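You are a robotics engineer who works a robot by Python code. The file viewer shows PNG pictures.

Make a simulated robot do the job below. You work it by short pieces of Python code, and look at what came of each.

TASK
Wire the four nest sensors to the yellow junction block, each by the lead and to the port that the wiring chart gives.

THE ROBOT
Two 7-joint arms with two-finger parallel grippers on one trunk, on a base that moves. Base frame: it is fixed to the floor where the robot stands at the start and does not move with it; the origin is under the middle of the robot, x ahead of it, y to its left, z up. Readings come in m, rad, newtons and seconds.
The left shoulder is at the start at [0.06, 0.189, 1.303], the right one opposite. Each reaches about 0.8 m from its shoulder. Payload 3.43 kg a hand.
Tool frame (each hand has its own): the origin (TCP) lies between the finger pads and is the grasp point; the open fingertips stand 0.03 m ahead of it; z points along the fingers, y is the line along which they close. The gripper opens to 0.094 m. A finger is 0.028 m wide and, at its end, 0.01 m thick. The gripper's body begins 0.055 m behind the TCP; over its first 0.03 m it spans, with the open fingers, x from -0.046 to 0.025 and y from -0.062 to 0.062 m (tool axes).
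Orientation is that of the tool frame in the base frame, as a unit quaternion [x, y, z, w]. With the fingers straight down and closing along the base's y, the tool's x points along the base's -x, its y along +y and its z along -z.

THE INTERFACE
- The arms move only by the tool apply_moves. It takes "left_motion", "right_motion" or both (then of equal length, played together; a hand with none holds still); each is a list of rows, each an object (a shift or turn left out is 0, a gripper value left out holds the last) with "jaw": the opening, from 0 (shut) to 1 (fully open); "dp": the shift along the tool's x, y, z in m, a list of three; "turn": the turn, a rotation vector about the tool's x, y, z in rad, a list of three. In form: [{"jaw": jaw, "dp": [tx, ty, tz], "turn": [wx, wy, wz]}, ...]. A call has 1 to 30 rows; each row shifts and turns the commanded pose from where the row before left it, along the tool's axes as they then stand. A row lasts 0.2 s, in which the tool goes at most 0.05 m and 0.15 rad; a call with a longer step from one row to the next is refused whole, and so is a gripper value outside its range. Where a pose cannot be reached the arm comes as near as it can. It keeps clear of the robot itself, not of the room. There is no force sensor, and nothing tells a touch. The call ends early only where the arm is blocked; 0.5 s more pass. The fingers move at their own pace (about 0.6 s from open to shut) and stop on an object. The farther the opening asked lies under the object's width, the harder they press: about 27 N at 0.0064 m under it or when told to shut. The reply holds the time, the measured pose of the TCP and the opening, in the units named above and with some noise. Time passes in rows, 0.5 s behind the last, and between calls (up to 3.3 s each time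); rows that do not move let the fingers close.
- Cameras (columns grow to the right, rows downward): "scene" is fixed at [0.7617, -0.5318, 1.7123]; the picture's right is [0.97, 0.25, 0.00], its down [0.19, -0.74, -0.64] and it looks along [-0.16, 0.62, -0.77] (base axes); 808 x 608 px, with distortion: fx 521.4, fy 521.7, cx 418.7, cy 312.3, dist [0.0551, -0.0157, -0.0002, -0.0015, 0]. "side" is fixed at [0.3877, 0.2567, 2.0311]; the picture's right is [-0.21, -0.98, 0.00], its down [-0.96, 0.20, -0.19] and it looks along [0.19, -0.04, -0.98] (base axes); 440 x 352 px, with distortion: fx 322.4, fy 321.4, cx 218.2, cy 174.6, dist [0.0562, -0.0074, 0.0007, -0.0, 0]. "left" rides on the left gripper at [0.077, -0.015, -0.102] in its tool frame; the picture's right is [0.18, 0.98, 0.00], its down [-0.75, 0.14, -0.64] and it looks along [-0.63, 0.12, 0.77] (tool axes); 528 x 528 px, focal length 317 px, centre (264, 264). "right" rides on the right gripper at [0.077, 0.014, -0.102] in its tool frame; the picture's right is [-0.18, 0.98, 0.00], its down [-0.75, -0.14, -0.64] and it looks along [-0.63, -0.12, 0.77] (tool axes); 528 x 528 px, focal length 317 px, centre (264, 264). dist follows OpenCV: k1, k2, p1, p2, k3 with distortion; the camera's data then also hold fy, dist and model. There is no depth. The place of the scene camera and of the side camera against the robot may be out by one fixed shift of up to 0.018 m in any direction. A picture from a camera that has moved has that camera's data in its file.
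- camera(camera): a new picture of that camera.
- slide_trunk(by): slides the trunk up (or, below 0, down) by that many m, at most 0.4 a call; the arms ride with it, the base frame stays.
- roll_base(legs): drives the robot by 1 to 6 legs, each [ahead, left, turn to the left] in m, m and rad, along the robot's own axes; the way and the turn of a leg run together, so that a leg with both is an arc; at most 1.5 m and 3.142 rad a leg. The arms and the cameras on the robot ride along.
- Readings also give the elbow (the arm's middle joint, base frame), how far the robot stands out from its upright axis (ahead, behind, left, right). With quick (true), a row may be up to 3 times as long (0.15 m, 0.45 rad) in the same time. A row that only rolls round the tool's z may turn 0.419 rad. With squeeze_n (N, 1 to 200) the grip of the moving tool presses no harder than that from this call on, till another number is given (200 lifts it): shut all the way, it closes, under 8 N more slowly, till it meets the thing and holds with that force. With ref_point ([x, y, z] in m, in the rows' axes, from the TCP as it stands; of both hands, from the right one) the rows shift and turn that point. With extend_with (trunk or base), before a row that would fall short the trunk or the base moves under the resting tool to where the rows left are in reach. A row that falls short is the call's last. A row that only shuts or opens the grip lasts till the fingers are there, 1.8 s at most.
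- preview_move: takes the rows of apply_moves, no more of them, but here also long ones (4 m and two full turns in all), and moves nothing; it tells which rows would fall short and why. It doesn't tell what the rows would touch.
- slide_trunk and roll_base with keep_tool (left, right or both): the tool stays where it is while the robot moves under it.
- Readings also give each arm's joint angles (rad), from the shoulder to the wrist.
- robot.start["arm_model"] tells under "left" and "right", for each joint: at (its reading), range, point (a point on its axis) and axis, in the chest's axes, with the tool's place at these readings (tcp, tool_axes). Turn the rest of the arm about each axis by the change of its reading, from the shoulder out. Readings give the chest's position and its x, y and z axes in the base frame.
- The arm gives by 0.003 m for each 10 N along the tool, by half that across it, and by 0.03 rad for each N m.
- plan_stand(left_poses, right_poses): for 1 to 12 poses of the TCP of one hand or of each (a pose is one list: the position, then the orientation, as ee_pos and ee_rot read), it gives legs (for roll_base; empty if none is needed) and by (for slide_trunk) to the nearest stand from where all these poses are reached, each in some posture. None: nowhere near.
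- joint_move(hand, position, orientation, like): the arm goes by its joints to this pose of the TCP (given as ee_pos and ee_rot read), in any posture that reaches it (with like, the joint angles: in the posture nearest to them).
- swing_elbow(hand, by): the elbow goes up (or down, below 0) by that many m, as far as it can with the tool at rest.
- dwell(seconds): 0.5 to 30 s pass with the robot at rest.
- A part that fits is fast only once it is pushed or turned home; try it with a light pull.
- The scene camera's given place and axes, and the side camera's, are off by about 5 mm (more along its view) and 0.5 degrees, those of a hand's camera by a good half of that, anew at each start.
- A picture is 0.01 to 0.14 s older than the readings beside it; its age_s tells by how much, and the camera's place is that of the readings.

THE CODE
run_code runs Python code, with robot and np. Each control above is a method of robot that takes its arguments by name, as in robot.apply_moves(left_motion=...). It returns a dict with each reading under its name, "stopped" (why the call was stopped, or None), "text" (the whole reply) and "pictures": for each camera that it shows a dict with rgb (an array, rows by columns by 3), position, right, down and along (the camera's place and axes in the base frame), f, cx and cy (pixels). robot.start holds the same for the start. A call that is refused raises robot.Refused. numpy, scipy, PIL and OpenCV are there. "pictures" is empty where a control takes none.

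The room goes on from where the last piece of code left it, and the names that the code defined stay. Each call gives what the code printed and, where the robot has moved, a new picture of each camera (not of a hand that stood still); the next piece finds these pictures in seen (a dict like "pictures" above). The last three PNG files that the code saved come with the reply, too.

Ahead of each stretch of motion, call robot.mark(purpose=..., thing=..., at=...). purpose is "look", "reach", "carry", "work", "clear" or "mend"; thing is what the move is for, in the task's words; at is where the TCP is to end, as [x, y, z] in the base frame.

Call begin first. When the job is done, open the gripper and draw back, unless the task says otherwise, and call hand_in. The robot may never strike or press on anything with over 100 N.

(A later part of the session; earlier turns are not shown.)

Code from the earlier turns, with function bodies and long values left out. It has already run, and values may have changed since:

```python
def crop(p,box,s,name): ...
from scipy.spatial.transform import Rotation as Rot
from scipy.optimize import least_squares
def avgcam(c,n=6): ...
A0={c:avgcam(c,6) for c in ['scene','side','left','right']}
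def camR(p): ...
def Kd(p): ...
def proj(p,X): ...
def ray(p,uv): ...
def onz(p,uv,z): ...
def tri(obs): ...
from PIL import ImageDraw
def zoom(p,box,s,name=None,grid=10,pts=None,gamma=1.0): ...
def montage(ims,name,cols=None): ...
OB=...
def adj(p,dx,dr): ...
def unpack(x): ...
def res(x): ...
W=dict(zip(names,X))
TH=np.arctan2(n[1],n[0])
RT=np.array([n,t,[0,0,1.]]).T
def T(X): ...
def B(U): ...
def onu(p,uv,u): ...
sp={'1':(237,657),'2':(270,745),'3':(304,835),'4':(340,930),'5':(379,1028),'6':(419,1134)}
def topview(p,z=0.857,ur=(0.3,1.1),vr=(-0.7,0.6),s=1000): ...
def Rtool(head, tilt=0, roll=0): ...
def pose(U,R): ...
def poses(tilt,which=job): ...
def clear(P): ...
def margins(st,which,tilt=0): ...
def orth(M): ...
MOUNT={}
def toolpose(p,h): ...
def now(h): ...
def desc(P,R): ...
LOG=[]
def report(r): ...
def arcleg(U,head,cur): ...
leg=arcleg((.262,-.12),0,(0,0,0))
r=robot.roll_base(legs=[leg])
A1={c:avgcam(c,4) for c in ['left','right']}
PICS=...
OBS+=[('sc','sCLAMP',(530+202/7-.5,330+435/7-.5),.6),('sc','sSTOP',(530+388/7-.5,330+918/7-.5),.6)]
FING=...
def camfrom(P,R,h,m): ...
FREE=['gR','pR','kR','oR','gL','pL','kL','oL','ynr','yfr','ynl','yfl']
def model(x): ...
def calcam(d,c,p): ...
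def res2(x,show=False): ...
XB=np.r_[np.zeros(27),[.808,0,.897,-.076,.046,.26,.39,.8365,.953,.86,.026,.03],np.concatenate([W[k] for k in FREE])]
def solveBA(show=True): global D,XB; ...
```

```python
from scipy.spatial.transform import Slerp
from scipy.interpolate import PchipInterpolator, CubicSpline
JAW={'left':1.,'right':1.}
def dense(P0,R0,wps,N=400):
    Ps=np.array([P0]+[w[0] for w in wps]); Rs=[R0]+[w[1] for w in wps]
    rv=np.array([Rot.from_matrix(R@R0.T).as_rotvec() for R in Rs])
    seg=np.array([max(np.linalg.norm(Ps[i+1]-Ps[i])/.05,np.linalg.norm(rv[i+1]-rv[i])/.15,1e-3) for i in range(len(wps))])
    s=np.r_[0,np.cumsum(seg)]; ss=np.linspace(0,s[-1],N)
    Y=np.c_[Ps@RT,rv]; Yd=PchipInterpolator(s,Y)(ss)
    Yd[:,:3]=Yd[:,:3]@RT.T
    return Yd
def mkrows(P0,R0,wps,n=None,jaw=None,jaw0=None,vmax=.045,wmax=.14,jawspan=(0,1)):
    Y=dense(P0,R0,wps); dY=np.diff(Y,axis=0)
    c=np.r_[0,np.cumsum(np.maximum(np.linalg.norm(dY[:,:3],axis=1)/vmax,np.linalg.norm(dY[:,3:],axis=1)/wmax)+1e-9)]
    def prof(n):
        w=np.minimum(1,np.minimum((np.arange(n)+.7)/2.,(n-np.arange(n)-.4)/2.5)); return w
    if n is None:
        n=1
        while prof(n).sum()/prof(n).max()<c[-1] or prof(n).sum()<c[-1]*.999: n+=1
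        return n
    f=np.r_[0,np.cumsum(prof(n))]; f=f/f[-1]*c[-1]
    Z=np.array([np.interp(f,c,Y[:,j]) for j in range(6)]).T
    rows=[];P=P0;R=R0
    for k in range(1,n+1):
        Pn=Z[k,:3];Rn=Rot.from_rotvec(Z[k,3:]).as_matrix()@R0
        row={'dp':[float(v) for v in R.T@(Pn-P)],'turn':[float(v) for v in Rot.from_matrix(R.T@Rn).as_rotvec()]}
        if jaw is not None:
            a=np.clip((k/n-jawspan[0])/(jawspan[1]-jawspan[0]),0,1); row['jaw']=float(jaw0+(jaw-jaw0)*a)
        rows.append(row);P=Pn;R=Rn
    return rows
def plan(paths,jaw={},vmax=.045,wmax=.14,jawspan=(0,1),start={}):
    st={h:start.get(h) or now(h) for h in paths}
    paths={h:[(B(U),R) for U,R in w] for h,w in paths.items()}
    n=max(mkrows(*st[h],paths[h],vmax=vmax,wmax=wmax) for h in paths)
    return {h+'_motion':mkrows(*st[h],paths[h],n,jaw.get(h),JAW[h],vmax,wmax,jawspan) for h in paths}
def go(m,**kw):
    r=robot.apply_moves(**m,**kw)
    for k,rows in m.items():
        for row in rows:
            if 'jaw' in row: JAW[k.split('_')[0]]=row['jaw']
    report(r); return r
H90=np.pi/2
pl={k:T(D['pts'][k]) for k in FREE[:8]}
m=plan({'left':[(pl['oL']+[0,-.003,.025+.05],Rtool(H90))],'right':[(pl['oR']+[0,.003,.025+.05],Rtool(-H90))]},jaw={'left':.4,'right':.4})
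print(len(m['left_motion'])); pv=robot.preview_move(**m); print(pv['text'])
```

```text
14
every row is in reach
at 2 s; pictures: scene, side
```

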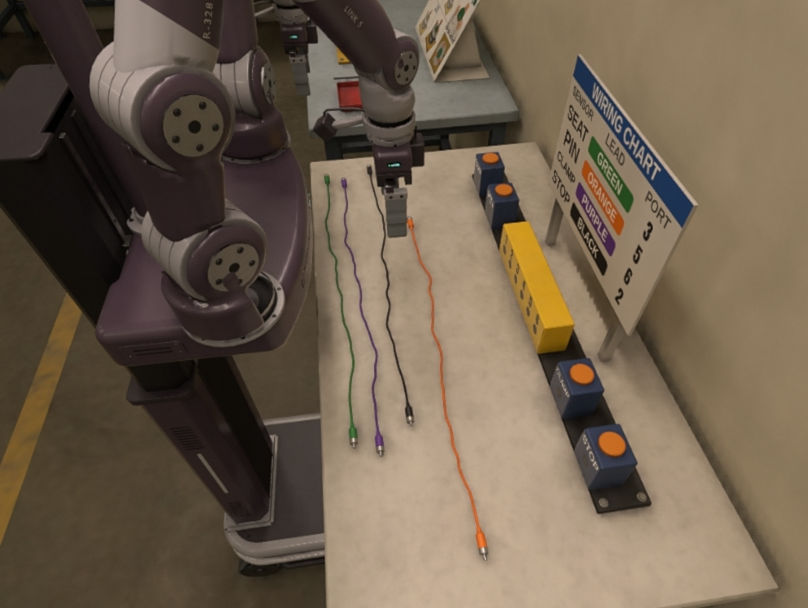

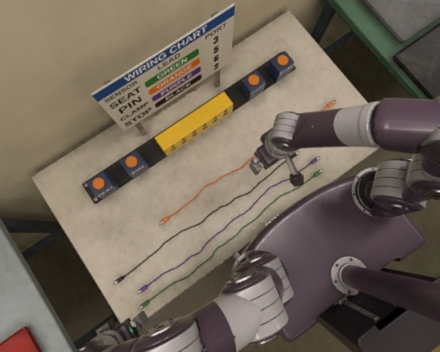

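```python
def fl(U): return [float(v) for v in B(U)]
robot.mark(purpose='reach',thing='orange lead, both plugs',at=fl(pl['oL']+[0,-.003,.025]))
r=go(m)
A2={c:avgcam(c,4) for c in ['left','right']}
ims=[]
for h,k in [('left','oL'),('right','oR')]:
    q=calcam(D,h,A2[h]); uv=proj(q,D['pts'][k]); print(uv); u,v=np.round(uv).astype(int)
    ims.append(zoom(q,(u-50,v-60,u+50,v+60),8,pts=uv))
montage(ims,'a.png')
```

```text
stopped: None t 5.9 base [0.2882, -0.0064, 0.386] trunk [-0.875, 0.115]
left uvz [0.6184 0.2028 0.9278] head 90.00 tilt 0.06 roll -0.03 read [0.6188 0.2051 0.9284] grip 0.0373 q [0.461, 0.778, 0.661, 1.637, 0.047, 0.061, 1.082]
right uvz [ 0.6223 -0.5503  0.9304] head -89.99 tilt 0.07 roll -0.12 read [ 0.622  -0.5487  0.9303] grip 0.038 q [0.644, 0.967, 0.389, 1.567, 0.0, 0.218, 0.909]
[260.8221 186.2495]
[272.0879 171.6313]
at 6 s; pictures: scene, right, left, side, a.png
```

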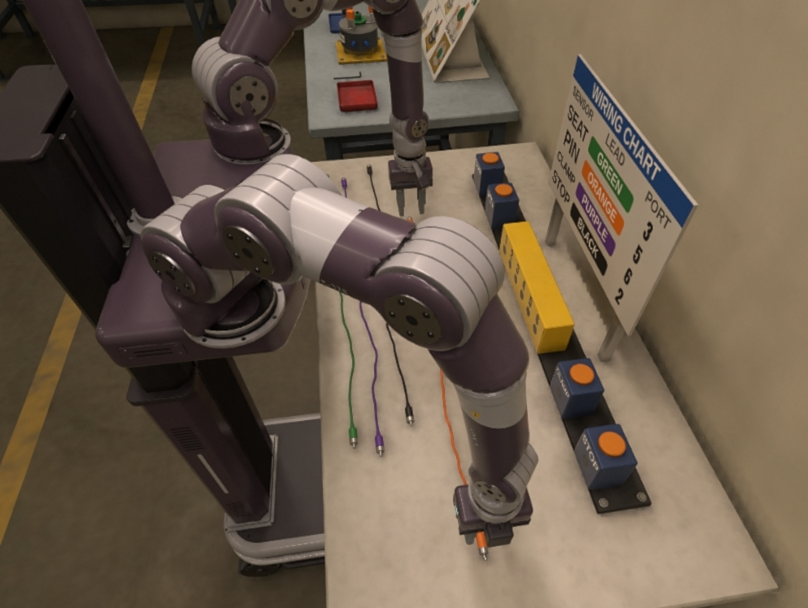

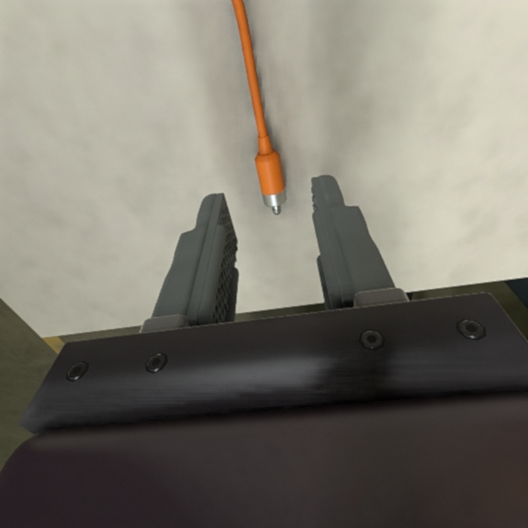

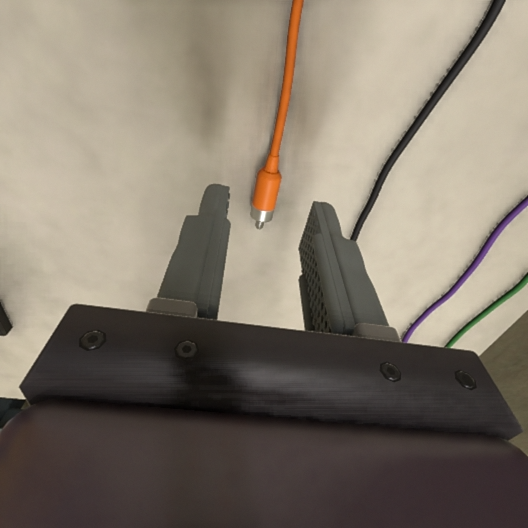

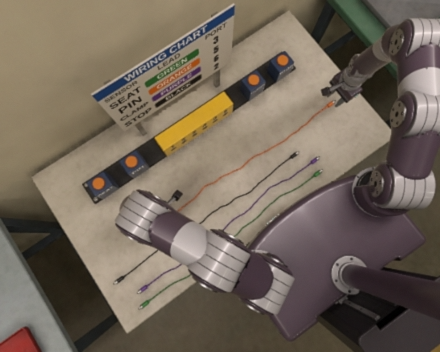

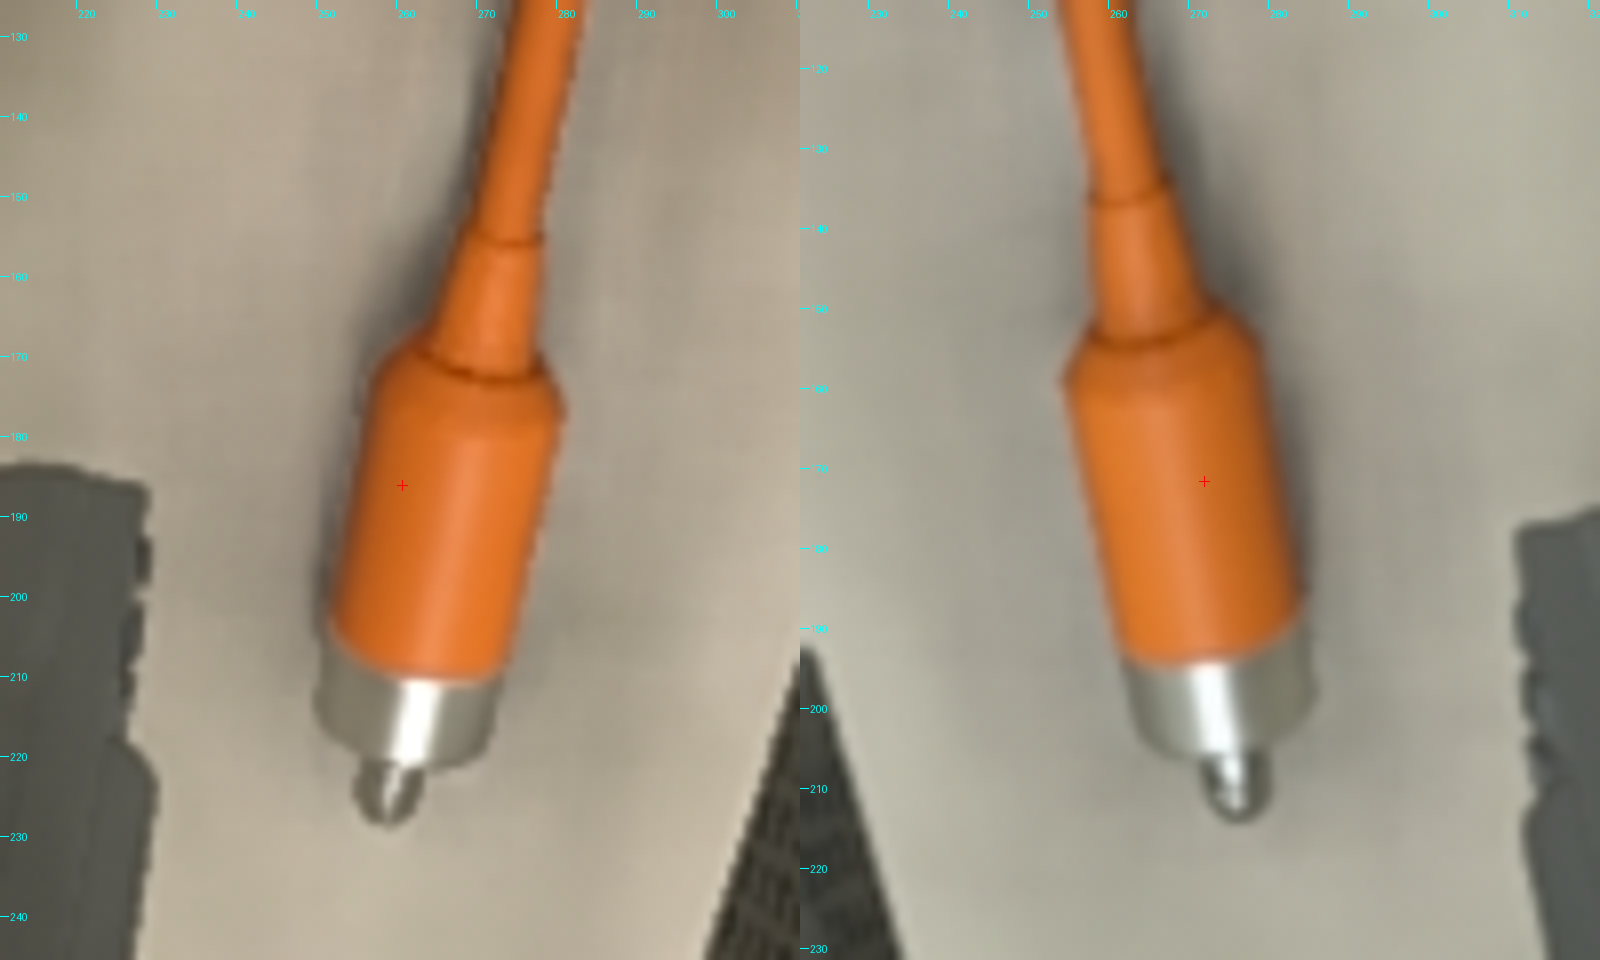

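```python
PICS['L2']=('left',A2['left']);PICS['R2']=('right',A2['right'])
OBS+=[('L2','oL',(266.5,188.6),.7),('R2','oR',(269.4,171.3),.7)]
solveBA()
zp=D['zp']
for h,o,pts in [('left',(211,126),dict(relief_end=(504,232),rear=(483,355),sh1=(371,385),sh2=(566,407),j1=(331,620),j2=(503,668),c1=(314,705),c2=(490,742),pin1=(353,783),pin2=(422,795),tipc=(387,792))),
                ('right',(222,112),dict(relief_end=(330,192),rear=(350,322),sh1=(263,380),sh2=(458,340),j1=(322,655),j2=(505,600),c1=(337,725),c2=(517,690),pin1=(402,785),pin2=(472,775),tipc=(437,788)))]:
    q=calcam(D,h,A2[h])
    for k,(a,b) in pts.items(): print(h,k,(T(onz(q,(o[0]+a/8-.5,o[1]+b/8-.5),zp))-T(D['pts']['oL' if h=='left' else 'oR']))*1000)
for h in ['left','right']:
    print(h,np.mean([R.T@(p-P) for hh,P,R,p,_ in LOG if hh==h],0))
```

```text
left 1 -1 [0.0655 0.4135]
left -1 -1 [ 0.355  -0.0747]
left 1 1 [ 0.8622 -0.0862]
left -1 1 [-1.2001 -0.2703]
right 1 -1 [0.3869 0.8314]
right -1 -1 [ 0.6406 -0.2832]
right 1 1 [-0.8011 -0.3363]
right -1 1 [-0.4974  0.5614]
cost 21.35903759743772 180
shift [-0.0021  0.0016 -0.0029]
scene [ 0.0011 -0.0019  0.0002 -0.0006  0.0008  0.0056]
side [-0.0015  0.0022 -0.0008  0.0015 -0.0006  0.0014]
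left [ 0.0009 -0.001   0.002  -0.0024  0.0023  0.0022]
right [-0.0026 -0.0036  0.0014  0.0019  0.0041 -0.0031]
sd mounts [0.0006 0.0005 0.0011 0.0024 0.0024 0.0021 0.0005 0.0003 0.001  0.0012 0.0018 0.0013]
uf,yaw,zs,vc,pit,sA,sB,ub,zb,zp,fw,fz
 [ 0.8105  0.0031  0.8967 -0.0757  0.0461  0.2611  0.3922  0.8401  0.9497  0.8562  0.026   0.0293] 
 [0.0008 0.0015 0.0016 0.0006 0.0002 0.0006 0.0009 0.0009 0.0018 0.0014 0.0004 0.0009]
gR [ 0.4367 -0.3399  0.8562]
pR [ 0.4819 -0.3624  0.8562]
kR [ 0.5417 -0.3129  0.8563]
oR [ 0.6219 -0.551   0.8562]
gL [0.4218 0.418  0.8562]
pL [0.4663 0.3958 0.8562]
kL [0.5385 0.445  0.8561]
oL [0.6169 0.2083 0.8564]
ynr [ 0.8124 -0.2259  0.9418]
yfr [ 0.8698 -0.225   0.9424]
ynl [0.8107 0.0739 0.9412]
yfl [0.8685 0.0731 0.9431]
left relief_end [ -0.271  -20.5338  -0.1259]
left rear [ -0.5935 -11.6661  -0.1259]
left sh1 [ 6.7947 -8.0338 -0.1259]
left sh2 [-7.1968 -8.9362 -0.1259]
left j1 [ 6.5945 11.0133 -0.1259]
left j2 [-7.069  12.7059 -0.1259]
left c1 [ 6.7087 18.5796 -0.1259]
left c2 [-7.4048 19.377  -0.1259]
left pin1 [ 2.5507 25.0721 -0.1259]
left pin2 [-3.0492 25.1858 -0.1259]
left tipc [-0.254  25.414  -0.1259]
right relief_end [-0.1302 20.4465  0.0692]
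right rear [-0.3725 11.592   0.0692]
right sh1 [-7.1087  8.6615  0.0692]
right sh2 [6.7817 9.0047 0.0692]
right j1 [ -6.9597 -12.9246   0.0692]
right j2 [  7.2628 -10.9486   0.0692]
right c1 [ -6.9194 -18.9543   0.0692]
right c2 [  7.1254 -18.473    0.0692]
right pin1 [ -2.8644 -25.0471   0.0692]
right pin2 [  2.6616 -25.1479   0.0692]
right tipc [ -0.209  -25.803    0.0692]
left [-0.0015  0.0003  0.0002]
right [0.0012 0.0004 0.0005]
at 6 s; pictures: none, as the robot has not moved
```

```python
pl={k:T(D['pts'][k]) for k in FREE[:8]}
ZG=0.8808
m=plan({'left':[([pl['oL'][0]-.0003,pl['oL'][1]-.0028,ZG],Rtool(H90))],'right':[([pl['oR'][0],pl['oR'][1]+.0028,ZG],Rtool(-H90))]},jaw={'left':.32,'right':.32},vmax=.018)
print(len(m['left_motion']))
r=go(m)
A3={c:avgcam(c,4) for c in ['left','right']}
def plugmodel(c,a):
    # c: body centre, a: axis (towards pin). returns list of circles
    a=np.array(a,float); a/=np.linalg.norm(a); e1=np.cross(a,[0.01,0.02,1]); e1/=np.linalg.norm(e1); e2=np.cross(a,e1)
    th=np.linspace(0,2*np.pi,40)[:,None]; out=[]
    for s,rad in [(-20.5,3),(-11.7,4.3),(-8.7,7),(11.9,7),(18.8,7),(18.8,2.7),(25.4,2.7),(27.3,1.9),(28.1,.2)]:
        out.append(c+a*s/1000+rad/1000*(np.cos(th)*e1+np.sin(th)*e2))
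    return out
def overlay(q,box,s,curves,col=(0,255,255),gamma=1,im=None):
    im=im or zoom(q,box,s,gamma=gamma); d=ImageDraw.Draw(im)
    for C in curves:
        uv=(np.atleast_2d(proj(q,C))-box[:2]+.5)*s; d.line([tuple(p) for p in uv],fill=col)
    return im
ims=[]
for h,k,sg in [('left','oL',1),('right','oR',-1)]:
    q=calcam(D,h,A3[h]); uv=proj(q,D['pts'][k]); print(uv); u,v=np.round(uv).astype(int)
    ims.append(overlay(q,(u-55,v-65,u+55,v+65),7,plugmodel(D['pts'][k],B([0,sg,0]))))
montage(ims,'a.png')
```

```text
5
stopped: None t 8.3 base [0.2882, -0.0064, 0.386] trunk [-0.875, 0.115]
left uvz [0.6196 0.2078 0.8826] head 90.01 tilt -0.05 roll 0.17 read [0.6194 0.2084 0.8831] grip 0.0303 q [0.471, 0.887, 0.733, 1.477, 0.021, 0.047, 1.1]
right uvz [ 0.6212 -0.5494  0.8814] head -89.91 tilt -0.05 roll -0.03 read [ 0.6202 -0.5476  0.8813] grip 0.0299 q [0.646, 1.115, 0.365, 1.497, 0.009, 0.162, 0.899]
[271.0781 223.689 ]
[273.1112 217.1838]
at 8 s; pictures: scene, right, left, side, a.png
```

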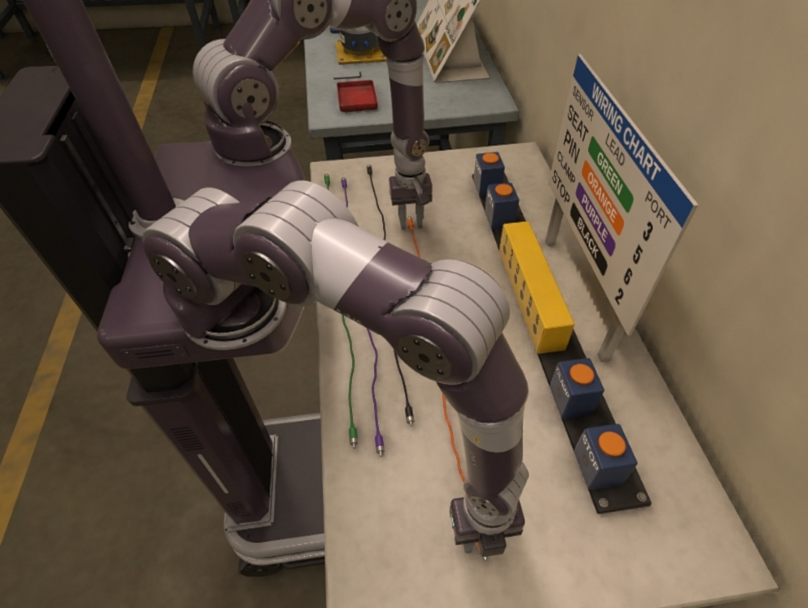

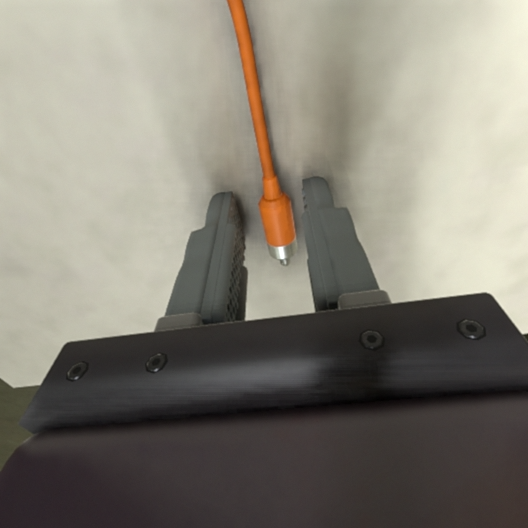

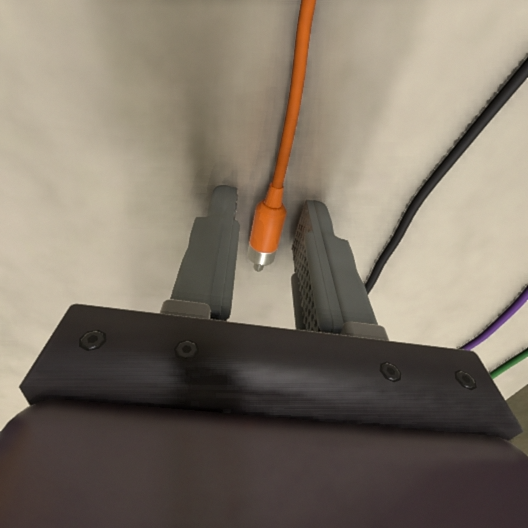

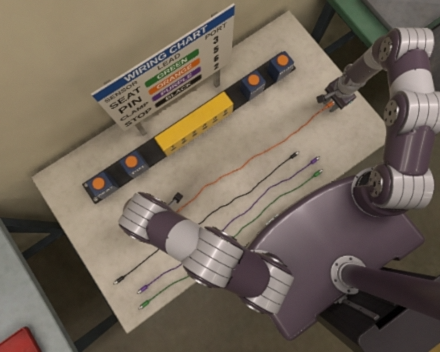

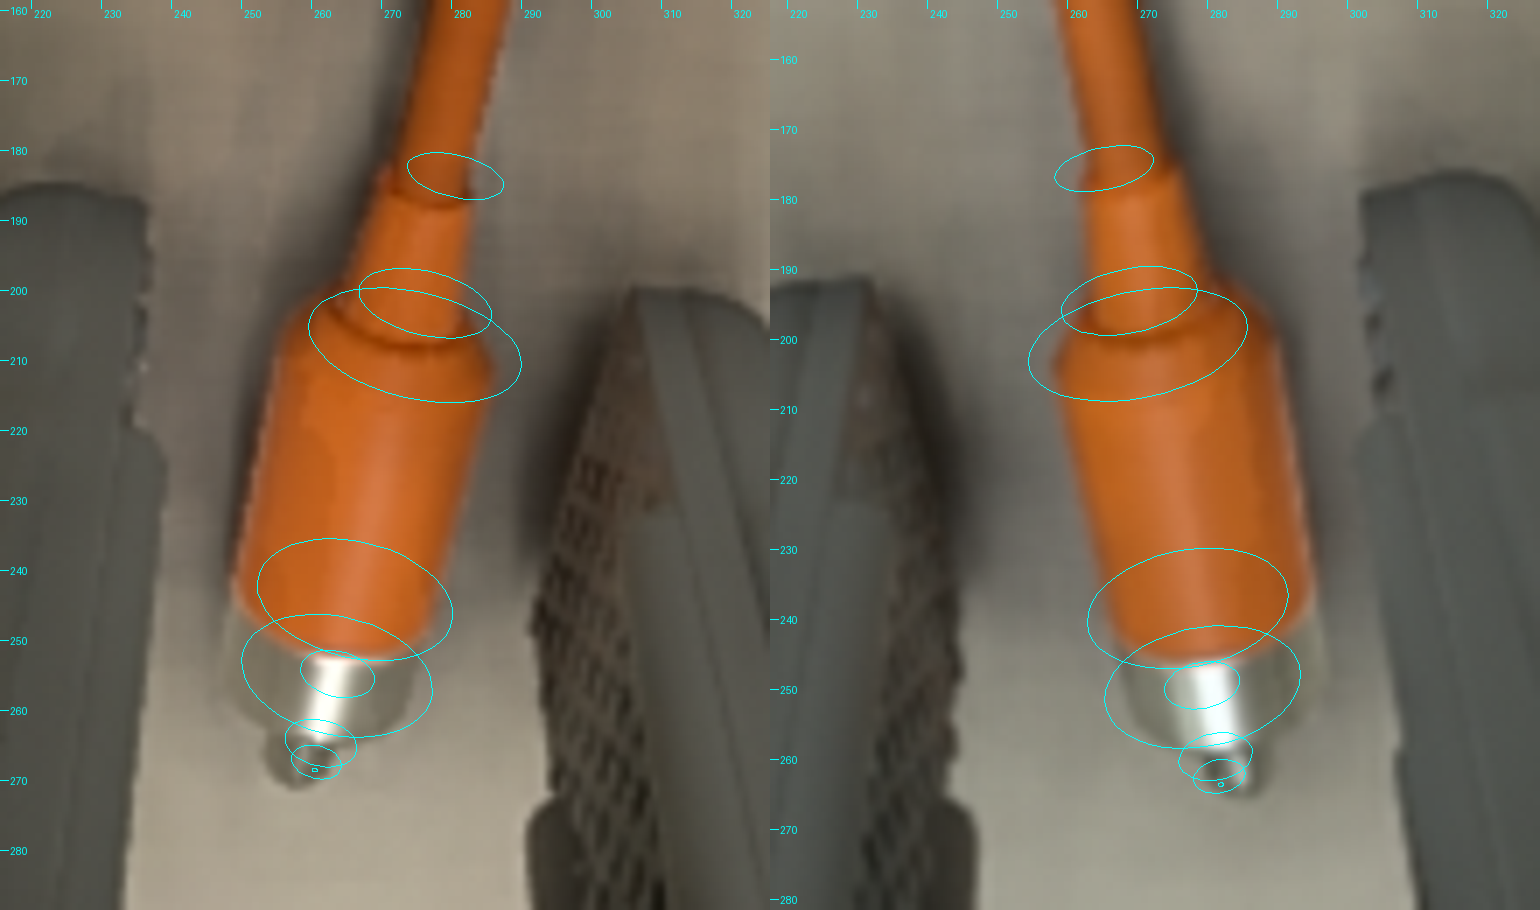

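```python
for h in ['left','right']:
    print(h,'A2',desc(*toolpose(A2[h],h))); print(h,'A3',desc(*toolpose(A3[h],h))); print(h,'seen',desc(*toolpose(seen[h],h)),seen[h]['age_s']); print(h,'now',desc(*now(h)))
    print('sum dp',np.sum([row['dp'] for row in m[h+'_motion']],0),np.sum([row['turn'] for row in m[h+'_motion']],0))
AM=robot.start['arm_model']
def fk(h,q,r):
    a=AM[h]; P=np.array(a['tcp']); R=np.array(a['tool_axes']).T
    for j in range(6,-1,-1):
        Q=Rot.from_rotvec(np.array(a['axis'][j])/np.linalg.norm(a['axis'][j])*(q[j]-a['at'][j])).as_matrix(); p=np.array(a['point'][j])
        P=p+Q@(P-p); R=Q@R
    C=orth(np.array(r['chest axes']).T)
    return np.array(r['chest position'])+C@P,orth(C@R)
for h in ['left','right']: print(h,'fk',desc(*fk(h,r[h+'_joint angles'],r)))
print(r['text']); print(r['left_joint angles'],r['chest position'])
```

```text
left A2 uvz [0.6184 0.2028 0.9278] head 90.00 tilt 0.06 roll -0.03
left A3 uvz [0.6196 0.2078 0.8826] head 90.01 tilt -0.05 roll 0.17
left seen uvz [0.6196 0.2078 0.8826] head 90.01 tilt -0.05 roll 0.17 0.036
left now uvz [0.6196 0.2078 0.8826] head 90.01 tilt -0.05 roll 0.17
sum dp [-0.0027  0.0018  0.047 ] [-0.0005  0.0011  0.    ]
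right A2 uvz [ 0.6223 -0.5503  0.9304] head -89.99 tilt 0.07 roll -0.12
right A3 uvz [ 0.6212 -0.5494  0.8814] head -89.91 tilt -0.05 roll -0.03
right seen uvz [ 0.6212 -0.5494  0.8814] head -89.91 tilt -0.05 roll -0.03 0.025
right now uvz [ 0.6212 -0.5494  0.8814] head -89.91 tilt -0.05 roll -0.03
sum dp [ 0.0022 -0.0003  0.0496] [-0.0021  0.0012  0.0002]
left fk uvz [0.6167 0.2057 0.8836] head 90.17 tilt -0.00 roll 0.17
right fk uvz [ 0.6182 -0.5503  0.8817] head -90.06 tilt -0.07 roll 0.09
time_s: 8.3
left_ee_pos: [0.4865, 0.4364, 0.8831]
left_ee_rot: [0.836, -0.549, 0.0, 0.001]
left_grip_width: 0.0303
left_joint angles: [0.471, 0.887, 0.733, 1.477, 0.021, 0.047, 1.1]
left_elbow: [0.455, 0.4001, 1.355]
right_ee_pos: [0.7862, -0.2577, 0.8813]
right_ee_rot: [0.55, 0.835, 0.0, 0.0]
right_grip_width: 0.0299
right_joint angles: [0.646, 1.115, 0.365, 1.497, 0.009, 0.162, 0.899]
right_elbow: [0.7094, -0.2391, 1.3489]
left joints allow a turn about the tool's z of: [6.283, -4.712]
right joints allow a turn about the tool's z of: [2.094, -3.84]
trunk travel left (down, up): [-0.875, 0.115]
robot x, y, heading: [0.2882, -0.0064, 0.386]
stands out: [0.418, 0.254, 0.391, 0.47]
chest position: [0.2884, -0.0103, 1.2989]
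chest axes: [[0.9254, 0.3789, -0.0018], [-0.3789, 0.9254, 0.0003], [0.0018, 0.0004, 1.0]]
[0.471, 0.887, 0.733, 1.477, 0.021, 0.047, 1.1] [0.2884, -0.0103, 1.2989]
at 8 s; pictures: none, as the robot has not moved
```

```python
def chest(base,trunk=0):
    x,y,a=base; return {'chest position':[x,y,1.303+trunk],'chest axes':Rot.from_euler('z',a).as_matrix().T}
Qs={'left':[[1.358,0.26,0.431,1.817,0.0,0.635,-1.358],[0.461,0.778,0.661,1.637,0.047,0.061,1.082],[0.471,0.887,0.733,1.477,0.021,0.047,1.1]],
'right':[[-0.653,0.091,0.148,2.217,0.0,0.684,0.654],[0.644,0.967,0.389,1.567,0.0,0.218,0.909],[0.646,1.115,0.365,1.497,0.009,0.162,0.899]]}
ch=chest([.2882,-.0064,.386])
for h in Qs:
    for i,q in enumerate(Qs[h]):
        L_=[l for l in LOG if l[0]==h][i]
        print(h,'fk  ',desc(*fk(h,q,ch))); print(h,'cam ',desc(L_[1],L_[2])); print(h,'read',desc(L_[3],L_[4]))
for h in AM:
    a=AM[h]; p=np.array(a['point']+[a['tcp']]); print(np.linalg.norm(np.diff(p,axis=0),axis=1))
    q=a['at']; d=np.diff(p,axis=0)
    print([np.arctan2(np.hypot(v[0],v[1]),v[2]) for v in d[1:]],np.cumsum(q[1:4]),[np.arctan2(v[1],v[0]) for v in d[1:5]],q[0])
```

```text
left fk   uvz [0.4081 0.4129 1.1555] head -1.19 tilt -0.00 roll 0.01
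left cam  uvz [0.4057 0.4129 1.1532] head -1.13 tilt -0.10 roll -0.15
left read uvz [0.4065 0.414  1.1522] head -1.15 tilt -0.02 roll -0.11
left fk   uvz [0.6217 0.2051 0.931 ] head 89.90 tilt 0.05 roll -0.34
left cam  uvz [0.6184 0.2028 0.9278] head 90.00 tilt 0.06 roll -0.03
left read uvz [0.6188 0.2051 0.9284] head 90.12 tilt -0.03 roll -0.16
left fk   uvz [0.6196 0.2082 0.8882] head 90.02 tilt -0.02 roll 0.07
left cam  uvz [0.6196 0.2078 0.8826] head 90.01 tilt -0.05 roll 0.17
left read uvz [0.6194 0.2084 0.8831] head 90.12 tilt -0.06 roll 0.10
right fk   uvz [ 0.5471 -0.1436  1.2153] head -1.24 tilt 0.10 roll 0.14
right cam  uvz [ 0.5467 -0.1433  1.2142] head -0.97 tilt -0.06 roll -0.02
right read uvz [ 0.5461 -0.1422  1.2133] head -1.04 tilt -0.02 roll -0.11
right fk   uvz [ 0.6218 -0.5492  0.9315] head -90.16 tilt -0.05 roll 0.06
right cam  uvz [ 0.6223 -0.5503  0.9304] head -89.99 tilt 0.07 roll -0.12
right read uvz [ 0.622  -0.5487  0.9303] head -89.88 tilt -0.10 roll -0.06
right fk   uvz [ 0.6192 -0.5477  0.8865] head -90.21 tilt -0.05 roll 0.20
right cam  uvz [ 0.6212 -0.5494  0.8814] head -89.91 tilt -0.05 roll -0.03
right read uvz [ 0.6202 -0.5476  0.8813] head -90.04 tilt -0.00 roll 0.00
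[0.1    0.1588 0.1626 0.0933 0.1839 0.07   0.135 ]
[np.float64(0.2579769766598817), np.float64(0.9043555599506994), np.float64(2.1253098996409), np.float64(2.5061363028033594), np.float64(3.1401640831330364), np.float64(3.1401111731921563)] [0.2597 0.6906 2.5077] [np.float64(1.3593581065363334), np.float64(1.357899322594096), np.float64(1.3585577205287018), np.float64(1.358487227598335)] 1.35822
[0.1    0.1588 0.1625 0.0932 0.184  0.07   0.135 ]
[np.float64(0.09002187276508275), np.float64(0.45418992523293983), np.float64(2.0757827871900454), np.float64(2.4569742534284242), np.float64(3.1401640831330377), np.float64(3.1399363084545113)] [0.0911 0.2403 2.4583] [np.float64(0.6463022219153771), np.float64(0.6510767214444799), np.float64(0.6550230308717695), np.float64(0.6543328722237605)] -0.65328
at 8 s; pictures: none, as the robot has not moved
```

```python
from scipy.ndimage import map_coordinates, gaussian_filter1d
def toolcam(h,p):
    q=camfrom(np.zeros(3),np.eye(3),h,D[h]); q['rgb']=p['rgb']; return q
def pj(q,X):
    Y=(np.atleast_2d(X)-q['position'])@np.array([q['right'],q['down'],q['along']]).T
    return np.c_[q['f']*Y[:,0]/Y[:,2]+q['cx'],q['f']*Y[:,1]/Y[:,2]+q['cy']]
def samp(img,uv):
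    return np.stack([map_coordinates(img[...,c],[uv[...,1],uv[...,0]],order=1,mode='nearest') for c in range(img.shape[2])],-1)
def findedge(img,uv,nr,L=3.):
    s=np.arange(-L,L+.01,.25); pr=samp(img,uv[:,None,:]+s[None,:,None]*nr[:,None,:])
    g=np.linalg.norm(gaussian_filter1d(pr,2.0,axis=1,order=1,mode='nearest'),axis=2)*4
    i=np.clip(g.argmax(1),1,len(s)-2); k=np.arange(len(uv)); a,b,c=g[k,i-1],g[k,i],g[k,i+1]
    off=s[i]+.25*np.clip(.5*(a-c)/(a-2*b+c-1e-9),-1,1)
    return uv+off[:,None]*nr,b,(np.abs(off)<L-.4)
def plugaxis(x): return np.array([-np.cos(x[3])*np.cos(x[4]),np.sin(x[3])*np.cos(x[4]),-np.sin(x[4])])  # tool frame; yaw, pitch up
GEO=dict(r=.007,sj=.0119,sc=.0188,sp=.0254,rp=.0027,sh=-.0087)
def plugedges(q,x,parts=('side','junc','rear')):
    c=x[:3];a=plugaxis(x); w=q['position']-c; w=w-a*(w@a); dist=np.linalg.norm(w); e1=w/dist; e2=np.cross(a,e1)
    G=GEO;P=[];N=[]
    def sil(r,s0,s1,n,sgs=(1,-1)):
        al=np.arccos(r/dist)
        for sg in sgs:
            nn=np.cos(al)*e1+sg*np.sin(al)*e2
            for s in np.linspace(s0,s1,n): P.append(c+a*s+r*nn);N.append(('n',nn))
    def arc(r,s,amax,n,amin=None):
        for al in np.linspace(-amax if amin is None else amin,amax,n):
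            P.append(c+a*s+r*(np.cos(al)*e1+np.sin(al)*e2));N.append(('t',-np.sin(al)*e1+np.cos(al)*e2))
    if 'side' in parts: sil(G['r'],-.007,.010,16)
    if 'junc' in parts: arc(G['r'],G['sj'],1.15,15)
    if 'collar' in parts: arc(G['r'],G['sc'],1.2,6,.55); arc(G['r'],G['sc'],-.55,6,-1.2)
    if 'tip' in parts:
        cc=c+a*G['sp']; v=cc-q['position']; v/=np.linalg.norm(v); f1=a-v*(a@v); f1/=np.linalg.norm(f1); f2=np.cross(v,f1)
        for al in np.linspace(-1.5,1.5,13):
            nn=np.cos(al)*f1+np.sin(al)*f2; P.append(cc+G['rp']*nn);N.append(('n',nn))
    P=np.array(P); uv=pj(q,P); nr=[]
    for p,u,(k,dv) in zip(P,uv,N):
        if k=='n':
            v=p-q['position']; dv=np.cross(dv,v); dv/=np.linalg.norm(dv)
        t_=pj(q,p+dv*1e-4)[0]-u; t_/=np.linalg.norm(t_); nr.append([t_[1],-t_[0]])
    return uv,np.array(nr)
def fitplug(q,x0,sig,parts=('side','junc','collar','tip'),Ls=(5,3,2,2),show=True):
    img=q['rgb'].astype(float); x=np.array(x0,float); x0=x.copy(); sig=np.array(sig)
    for L in Ls:
        uv,nr=plugedges(q,x,parts); e,g,ok=findedge(img,uv,nr,L); w=ok*np.minimum(g/12,1)/.3
        f=lambda y:np.r_[((plugedges(q,y,parts)[0]-e)*nr).sum(1)*w,(y-x0)/sig]
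        s=least_squares(f,x,x_scale=[.001]*3+[.01]*2,loss='soft_l1'); x=s.x
    sd=np.sqrt(np.diag(np.linalg.inv(s.jac.T@s.jac)))
    if show: print('plug in tool: xyz mm',x[:3]*1000,'yaw,pitch deg',np.degrees(x[3:]),'sd',sd[:3]*1000,np.degrees(sd[3:]),'rms',np.sqrt(np.mean(s.fun**2))*.3)
    return x,e[ok]
def showplug(q,x,e=None,s=7,half=(55,65),gamma=1,extra=[]):
    u,v=np.round(pj(q,x[:3]+plugaxis(x)*.006)[0]).astype(int); box=(u-half[0],v-half[1],u+half[0],v+half[1])
    im=zoom(q,box,s,gamma=gamma); d=ImageDraw.Draw(im)
    for p in (plugedges(q,x,('side','junc','collar','tip'))[0]-box[:2]+.5)*s: d.ellipse([p[0]-1.5,p[1]-1.5,p[0]+1.5,p[1]+1.5],fill=(0,255,255))
    if e is not None:
        for p in (e-box[:2]+.5)*s: d.point(tuple(p),fill=(255,0,0)); d.ellipse([p[0]-1,p[1]-1,p[0]+1,p[1]+1],fill=(255,0,255))
    return overlay(q,box,s,extra,col=(0,255,0),im=im)
ims=[]
for A in [A2,A3]:
  for h,k in [('left','oL'),('right','oR')]:
    P,R=toolpose(A[h],h); c=R.T@(D['pts'][k]-P); q=toolcam(h,A[h])
    x,e=fitplug(q,np.r_[c,0,0],[.01,.01,.01,.1,.002]); print(h,'world',T(P+R@x[:3]))
    ims.append(showplug(q,x,e,s=6,half=(40,50)))
montage(ims,'a.png',4)
```

```text
plug in tool: xyz mm [ 1.4002  0.2741 61.3175] yaw,pitch deg [0.8714 0.068 ] sd [0.7052 0.1609 1.1483] [0.2272 0.1408] rms 0.6330936535574354
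left world [0.6181 0.2014 0.8665]
plug in tool: xyz mm [ 1.8348 -0.1026 70.7191] yaw,pitch deg [0.1751 0.1459] sd [0.5335 0.0841 0.9835] [0.2081 0.2299] rms 0.5599425223830492
right world [ 0.622  -0.5486  0.8597]
plug in tool: xyz mm [-0.0112  0.7771 25.3855] yaw,pitch deg [0.0845 2.0649] sd [0.4059 0.0782 0.5238] [0.176  0.4721] rms 0.7460373873569967
left world [0.6187 0.2077 0.8572]
plug in tool: xyz mm [ 0.6791  2.5967 22.5044] yaw,pitch deg [-0.2722  0.048 ] sd [0.3587 0.043  0.4619] [0.1759 0.1271] rms 0.47775779990244
right world [ 0.6238 -0.5487  0.8589]
at 8 s; pictures: a.png
```

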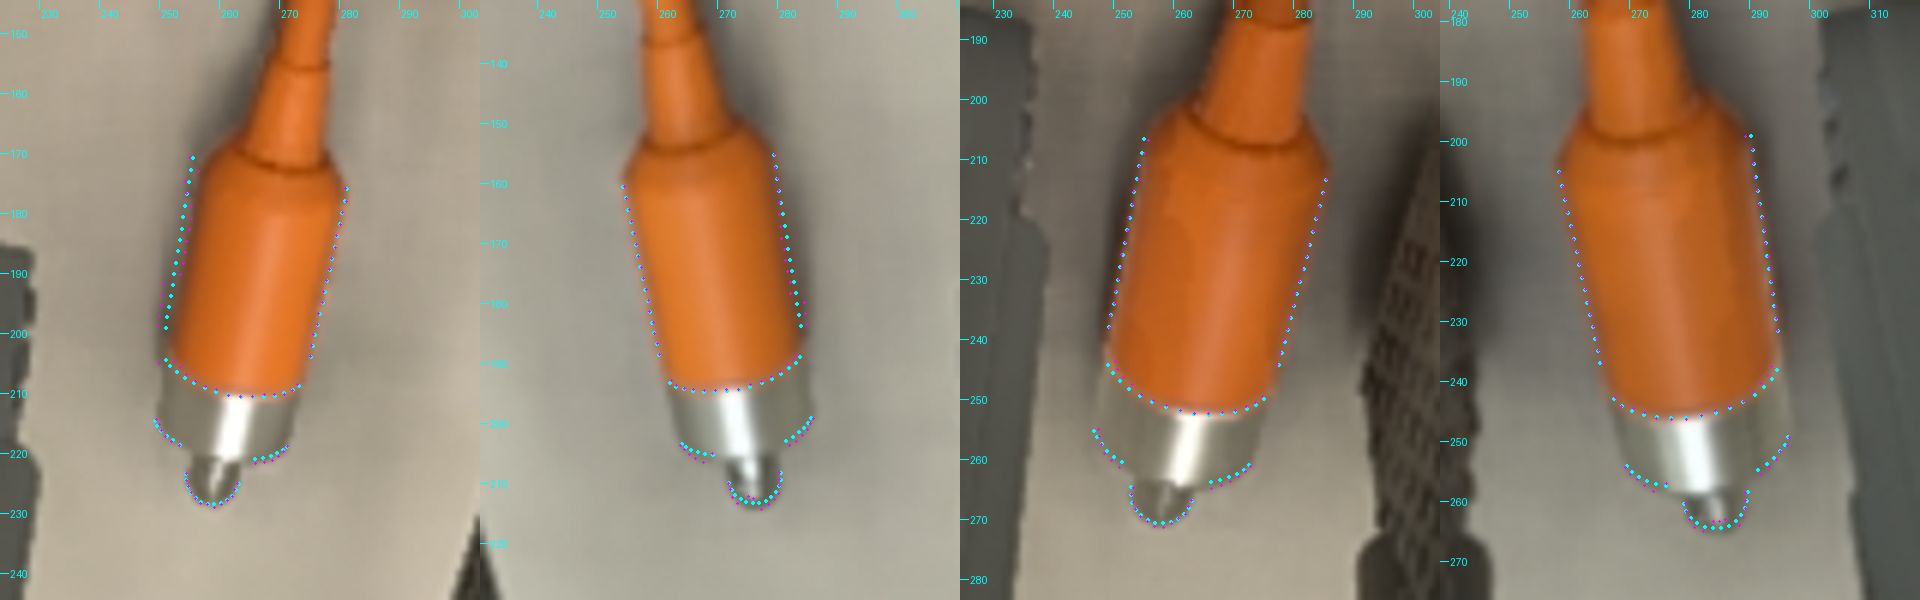

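```python
m={'left_motion':[{'dp':[.0022,.0008,.0015],'jaw':.26},{'jaw':.2},{'jaw':0}],'right_motion':[{'dp':[.0018,.0027,.0007],'jaw':.26},{'jaw':.2},{'jaw':0}]}
r=go(m)
A4={c:avgcam(c,4) for c in ['left','right']}
def chroma(rgb):
    f=rgb.astype(float); return np.stack([(f[...,0]-f[...,1]),(f[...,0]+f[...,1])/2-f[...,2]],-1)
def fitplug(q,x0,sig,parts=('side','junc','collar','tip'),Ls=(5,3,2,2),show=True,col=True):
    img=q['rgb'].astype(float); ch=chroma(q['rgb']); x=np.array(x0,float); x0=x.copy(); sig=np.array(sig)
    nc=32*('side' in parts)+15*('junc' in parts)
    for L in Ls:
        uv,nr=plugedges(q,x,parts); e,g,ok=findedge(img,uv,nr,L)
        if col and nc: e[:nc],g[:nc],ok[:nc]=findedge(ch,uv[:nc],nr[:nc],L)
        w=ok*np.minimum(g/12,1)/.3
        f=lambda y:np.r_[((plugedges(q,y,parts)[0]-e)*nr).sum(1)*w,(y-x0)/sig]
        s=least_squares(f,x,x_scale=[.001]*3+[.01]*2,loss='soft_l1'); x=s.x
    sd=np.sqrt(np.diag(np.linalg.inv(s.jac.T@s.jac)))
    if show: print('plug in tool: xyz mm',x[:3]*1000,'yaw,pitch deg',np.degrees(x[3:]),'sd',sd[:3]*1000,np.degrees(sd[3:]),'rms %.2f'%(np.sqrt(np.mean(s.fun**2))*.3))
    return x,e[ok]
ims=[]
for A in [A2,A3,A4]:
  for h,k in [('left','oL'),('right','oR')]:
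    P,R=toolpose(A[h],h); c=R.T@(D['pts'][k]-P); q=toolcam(h,A[h])
    if A is A4: c=np.array([-.003,0,.0245])
    x,e=fitplug(q,np.r_[c,0,0],[.01,.01,.01,.1,.0005]); print(h,'world',T(P+R@x[:3]))
    if A is A4: ims.append(showplug(q,x,e,s=8,half=(50,60)))
montage(ims,'a.png',2)
```

```text
stopped: None t 9.4 base [0.2882, -0.0064, 0.386] trunk [-0.875, 0.115]
left uvz [0.617  0.2049 0.8812] head 90.03 tilt 0.08 roll 0.11 read [0.6173 0.2056 0.8819] grip 0.013 q [0.466, 0.887, 0.737, 1.48, -0.01, 0.04, 1.134]
right uvz [ 0.6236 -0.5479  0.8809] head -90.00 tilt -0.08 roll -0.20 read [ 0.6231 -0.5472  0.8806] grip 0.013 q [0.637, 1.124, 0.36, 1.487, 0.002, 0.173, 0.915]
plug in tool: xyz mm [-7.8331  2.3338 76.3112] yaw,pitch deg [-0.2594  0.0083] sd [0.6621 0.1087 1.0016] [0.2427 0.0304] rms 0.59
left world [0.6161 0.2107 0.8515]
plug in tool: xyz mm [-1.7923 -0.6402 77.7345] yaw,pitch deg [0.4073 0.0061] sd [0.4798 0.066  0.8654] [0.2308 0.0296] rms 0.52
right world [ 0.6215 -0.5522  0.8527]
plug in tool: xyz mm [-1.282   1.0494 26.5203] yaw,pitch deg [0.1501 0.0126] sd [0.4577 0.0775 0.5249] [0.185  0.0327] rms 0.52
left world [0.6185 0.209  0.8561]
plug in tool: xyz mm [-0.8489  2.3798 24.6434] yaw,pitch deg [-0.1471  0.0043] sd [0.3673 0.0436 0.4758] [0.169  0.0291] rms 0.47
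right world [ 0.6236 -0.5503  0.8568]
plug in tool: xyz mm [-19.5119   4.3331  46.4074] yaw,pitch deg [0.4888 0.001 ] sd [1.0194 0.2281 1.289 ] [0.2834 0.0287] rms 0.33
left world [0.6125 0.2245 0.8349]
plug in tool: xyz mm [-23.5872  -4.1518  51.3672] yaw,pitch deg [-0.2383 -0.0017] sd [0.8818 0.1499 1.1246] [0.2352 0.0287] rms 0.56
right world [ 0.6193 -0.5714  0.8295]
at 9 s; pictures: scene, right, left, side, a.png
```

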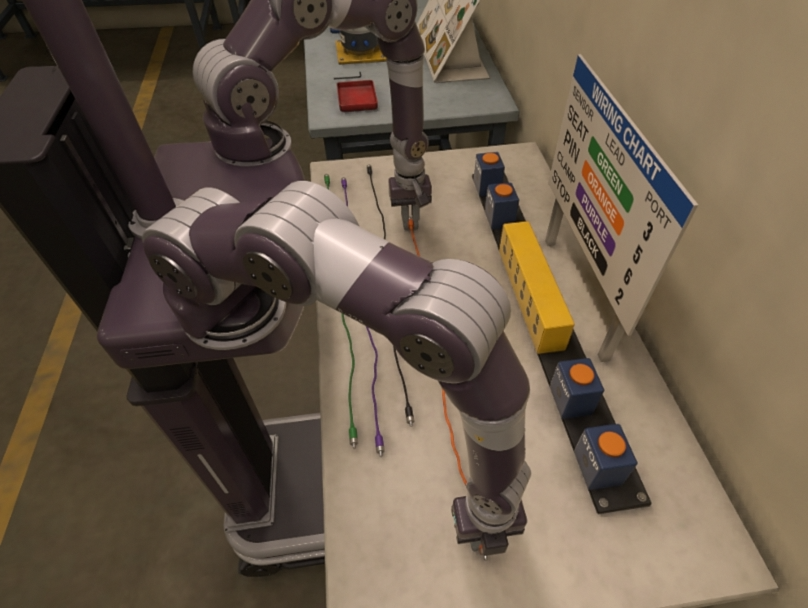

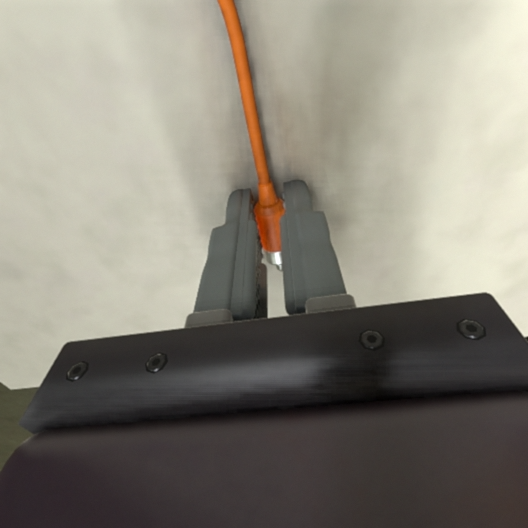

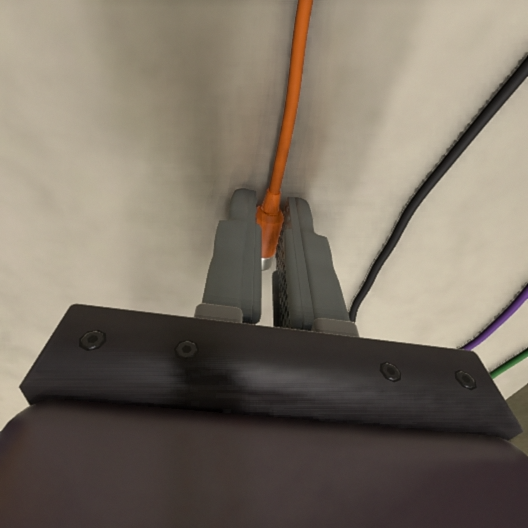

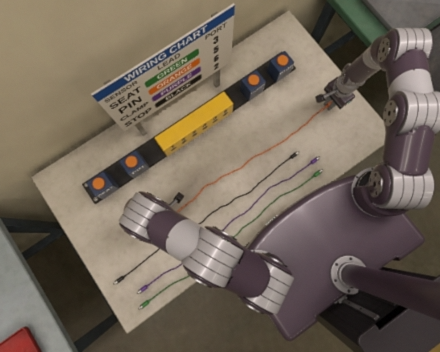

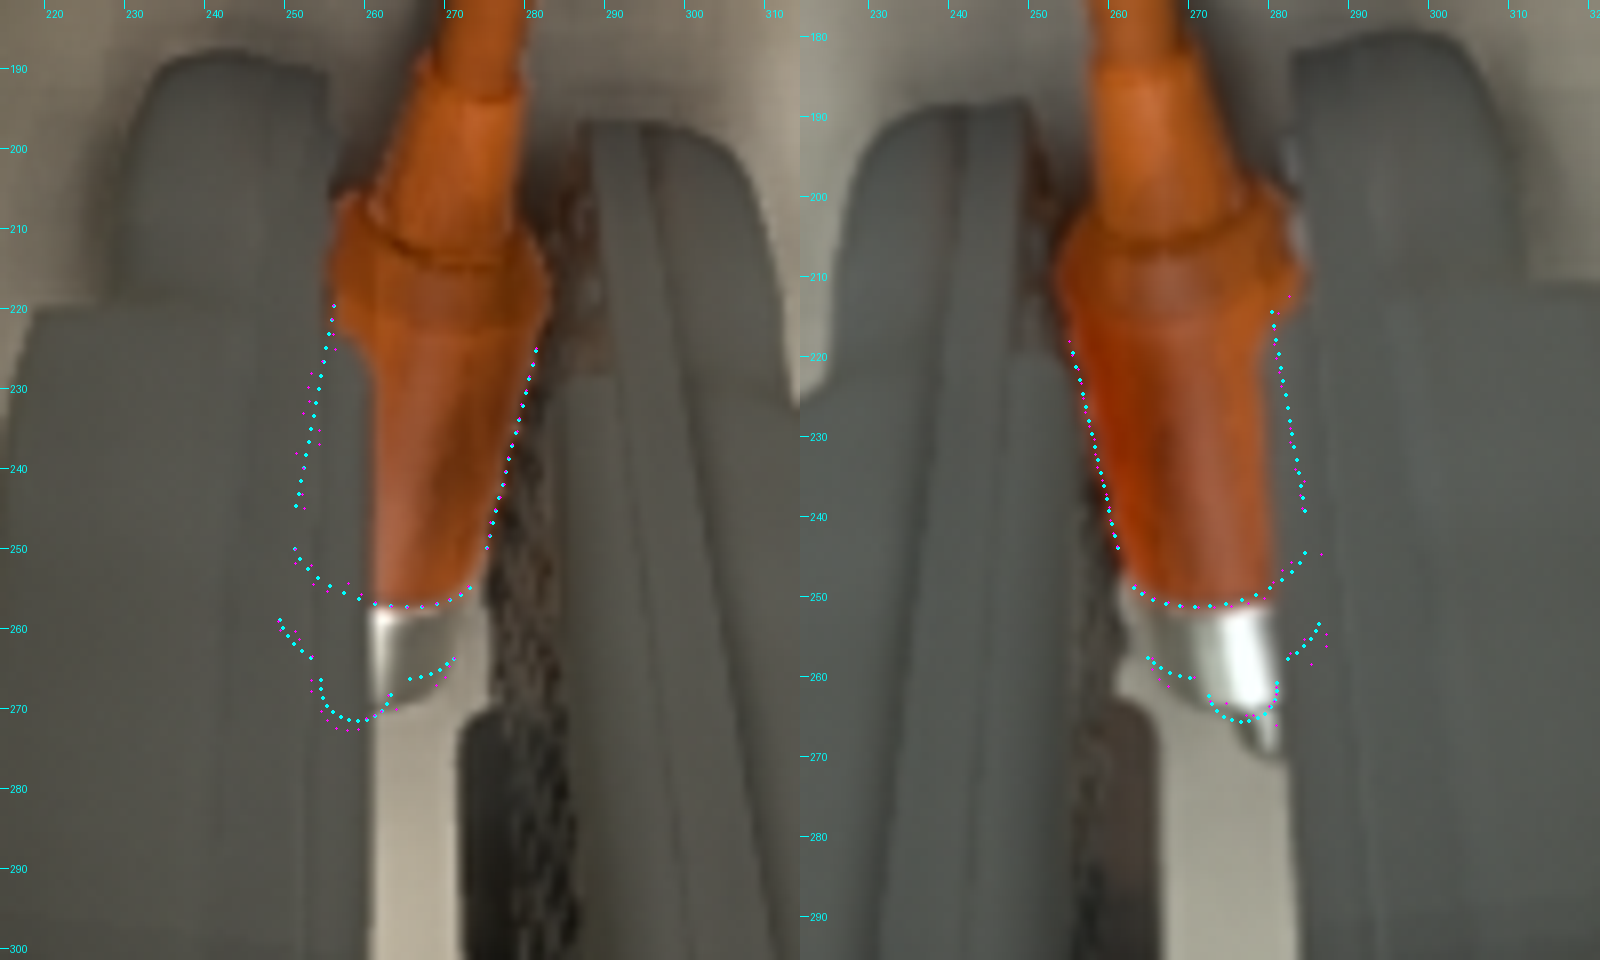

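```python
def SK(k): return T(D['pts']['s'+k])
HR=float(XB[28]); print(HR)
d2r=np.radians
zt=SK('5')[2]+.0248
pre={'left':[SK('PIN')[0]-.031-.025,SK('PIN')[1],zt],'right':[SK('5')[0]-.031-.025,SK('5')[1],zt]}
m=plan({'left':[([.625,.200,.905],Rtool(d2r(85))),([.69,.188,.935],Rtool(d2r(35))),(pre['left'],Rtool(HR))],
        'right':[([.630,-.538,.905],Rtool(d2r(-85))),([.70,-.47,.94],Rtool(d2r(-40))),([.738,-.31,.94],Rtool(d2r(-5))),(pre['right'],Rtool(HR))]},vmax=.035,wmax=.13)
print(len(m['left_motion'])); pv=robot.preview_move(**m); print(pv['text'])
if 'every row' in pv['text']:
    robot.mark(purpose='carry',thing='orange lead to sensor PIN and port 5',at=fl(pre['right']))
    r=go(m)
    A5={c:avgcam(c,4) for c in ['left','right']}
    def ring(k,rad=.01):
        th=np.linspace(0,2*np.pi,40); return B(SK(k)+rad*np.c_[0*th,np.cos(th),np.sin(th)])
    ims=[overlay(calcam(D,h,A5[h]),(140,170,400,340),6,[ring(k) for k in ks]) for h,ks in [('left',['PIN']),('right',['4','5','6'])]]
    ims[0].save('a.png');ims[1].save('b.png')
```

```text
0.0030658954038389743
19
every row is in reach
stopped: None t 14.3 base [0.2882, -0.0064, 0.386] trunk [-0.875, 0.115]
left uvz [0.7532 0.1875 0.9228] head 0.30 tilt 0.48 roll -0.13 read [0.7533 0.1867 0.9235] grip 0.013 q [0.295, 1.018, 0.482, 1.201, 0.012, 0.433, -0.281]
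right uvz [ 0.7545 -0.1414  0.9222] head 0.16 tilt 0.35 roll 0.05 read [ 0.7545 -0.1411  0.9214] grip 0.013 q [-0.391, 1.175, 0.239, 1.241, -0.005, 0.48, 0.375]
at 14 s; pictures: scene, right, left, side, a.png, b.png
```

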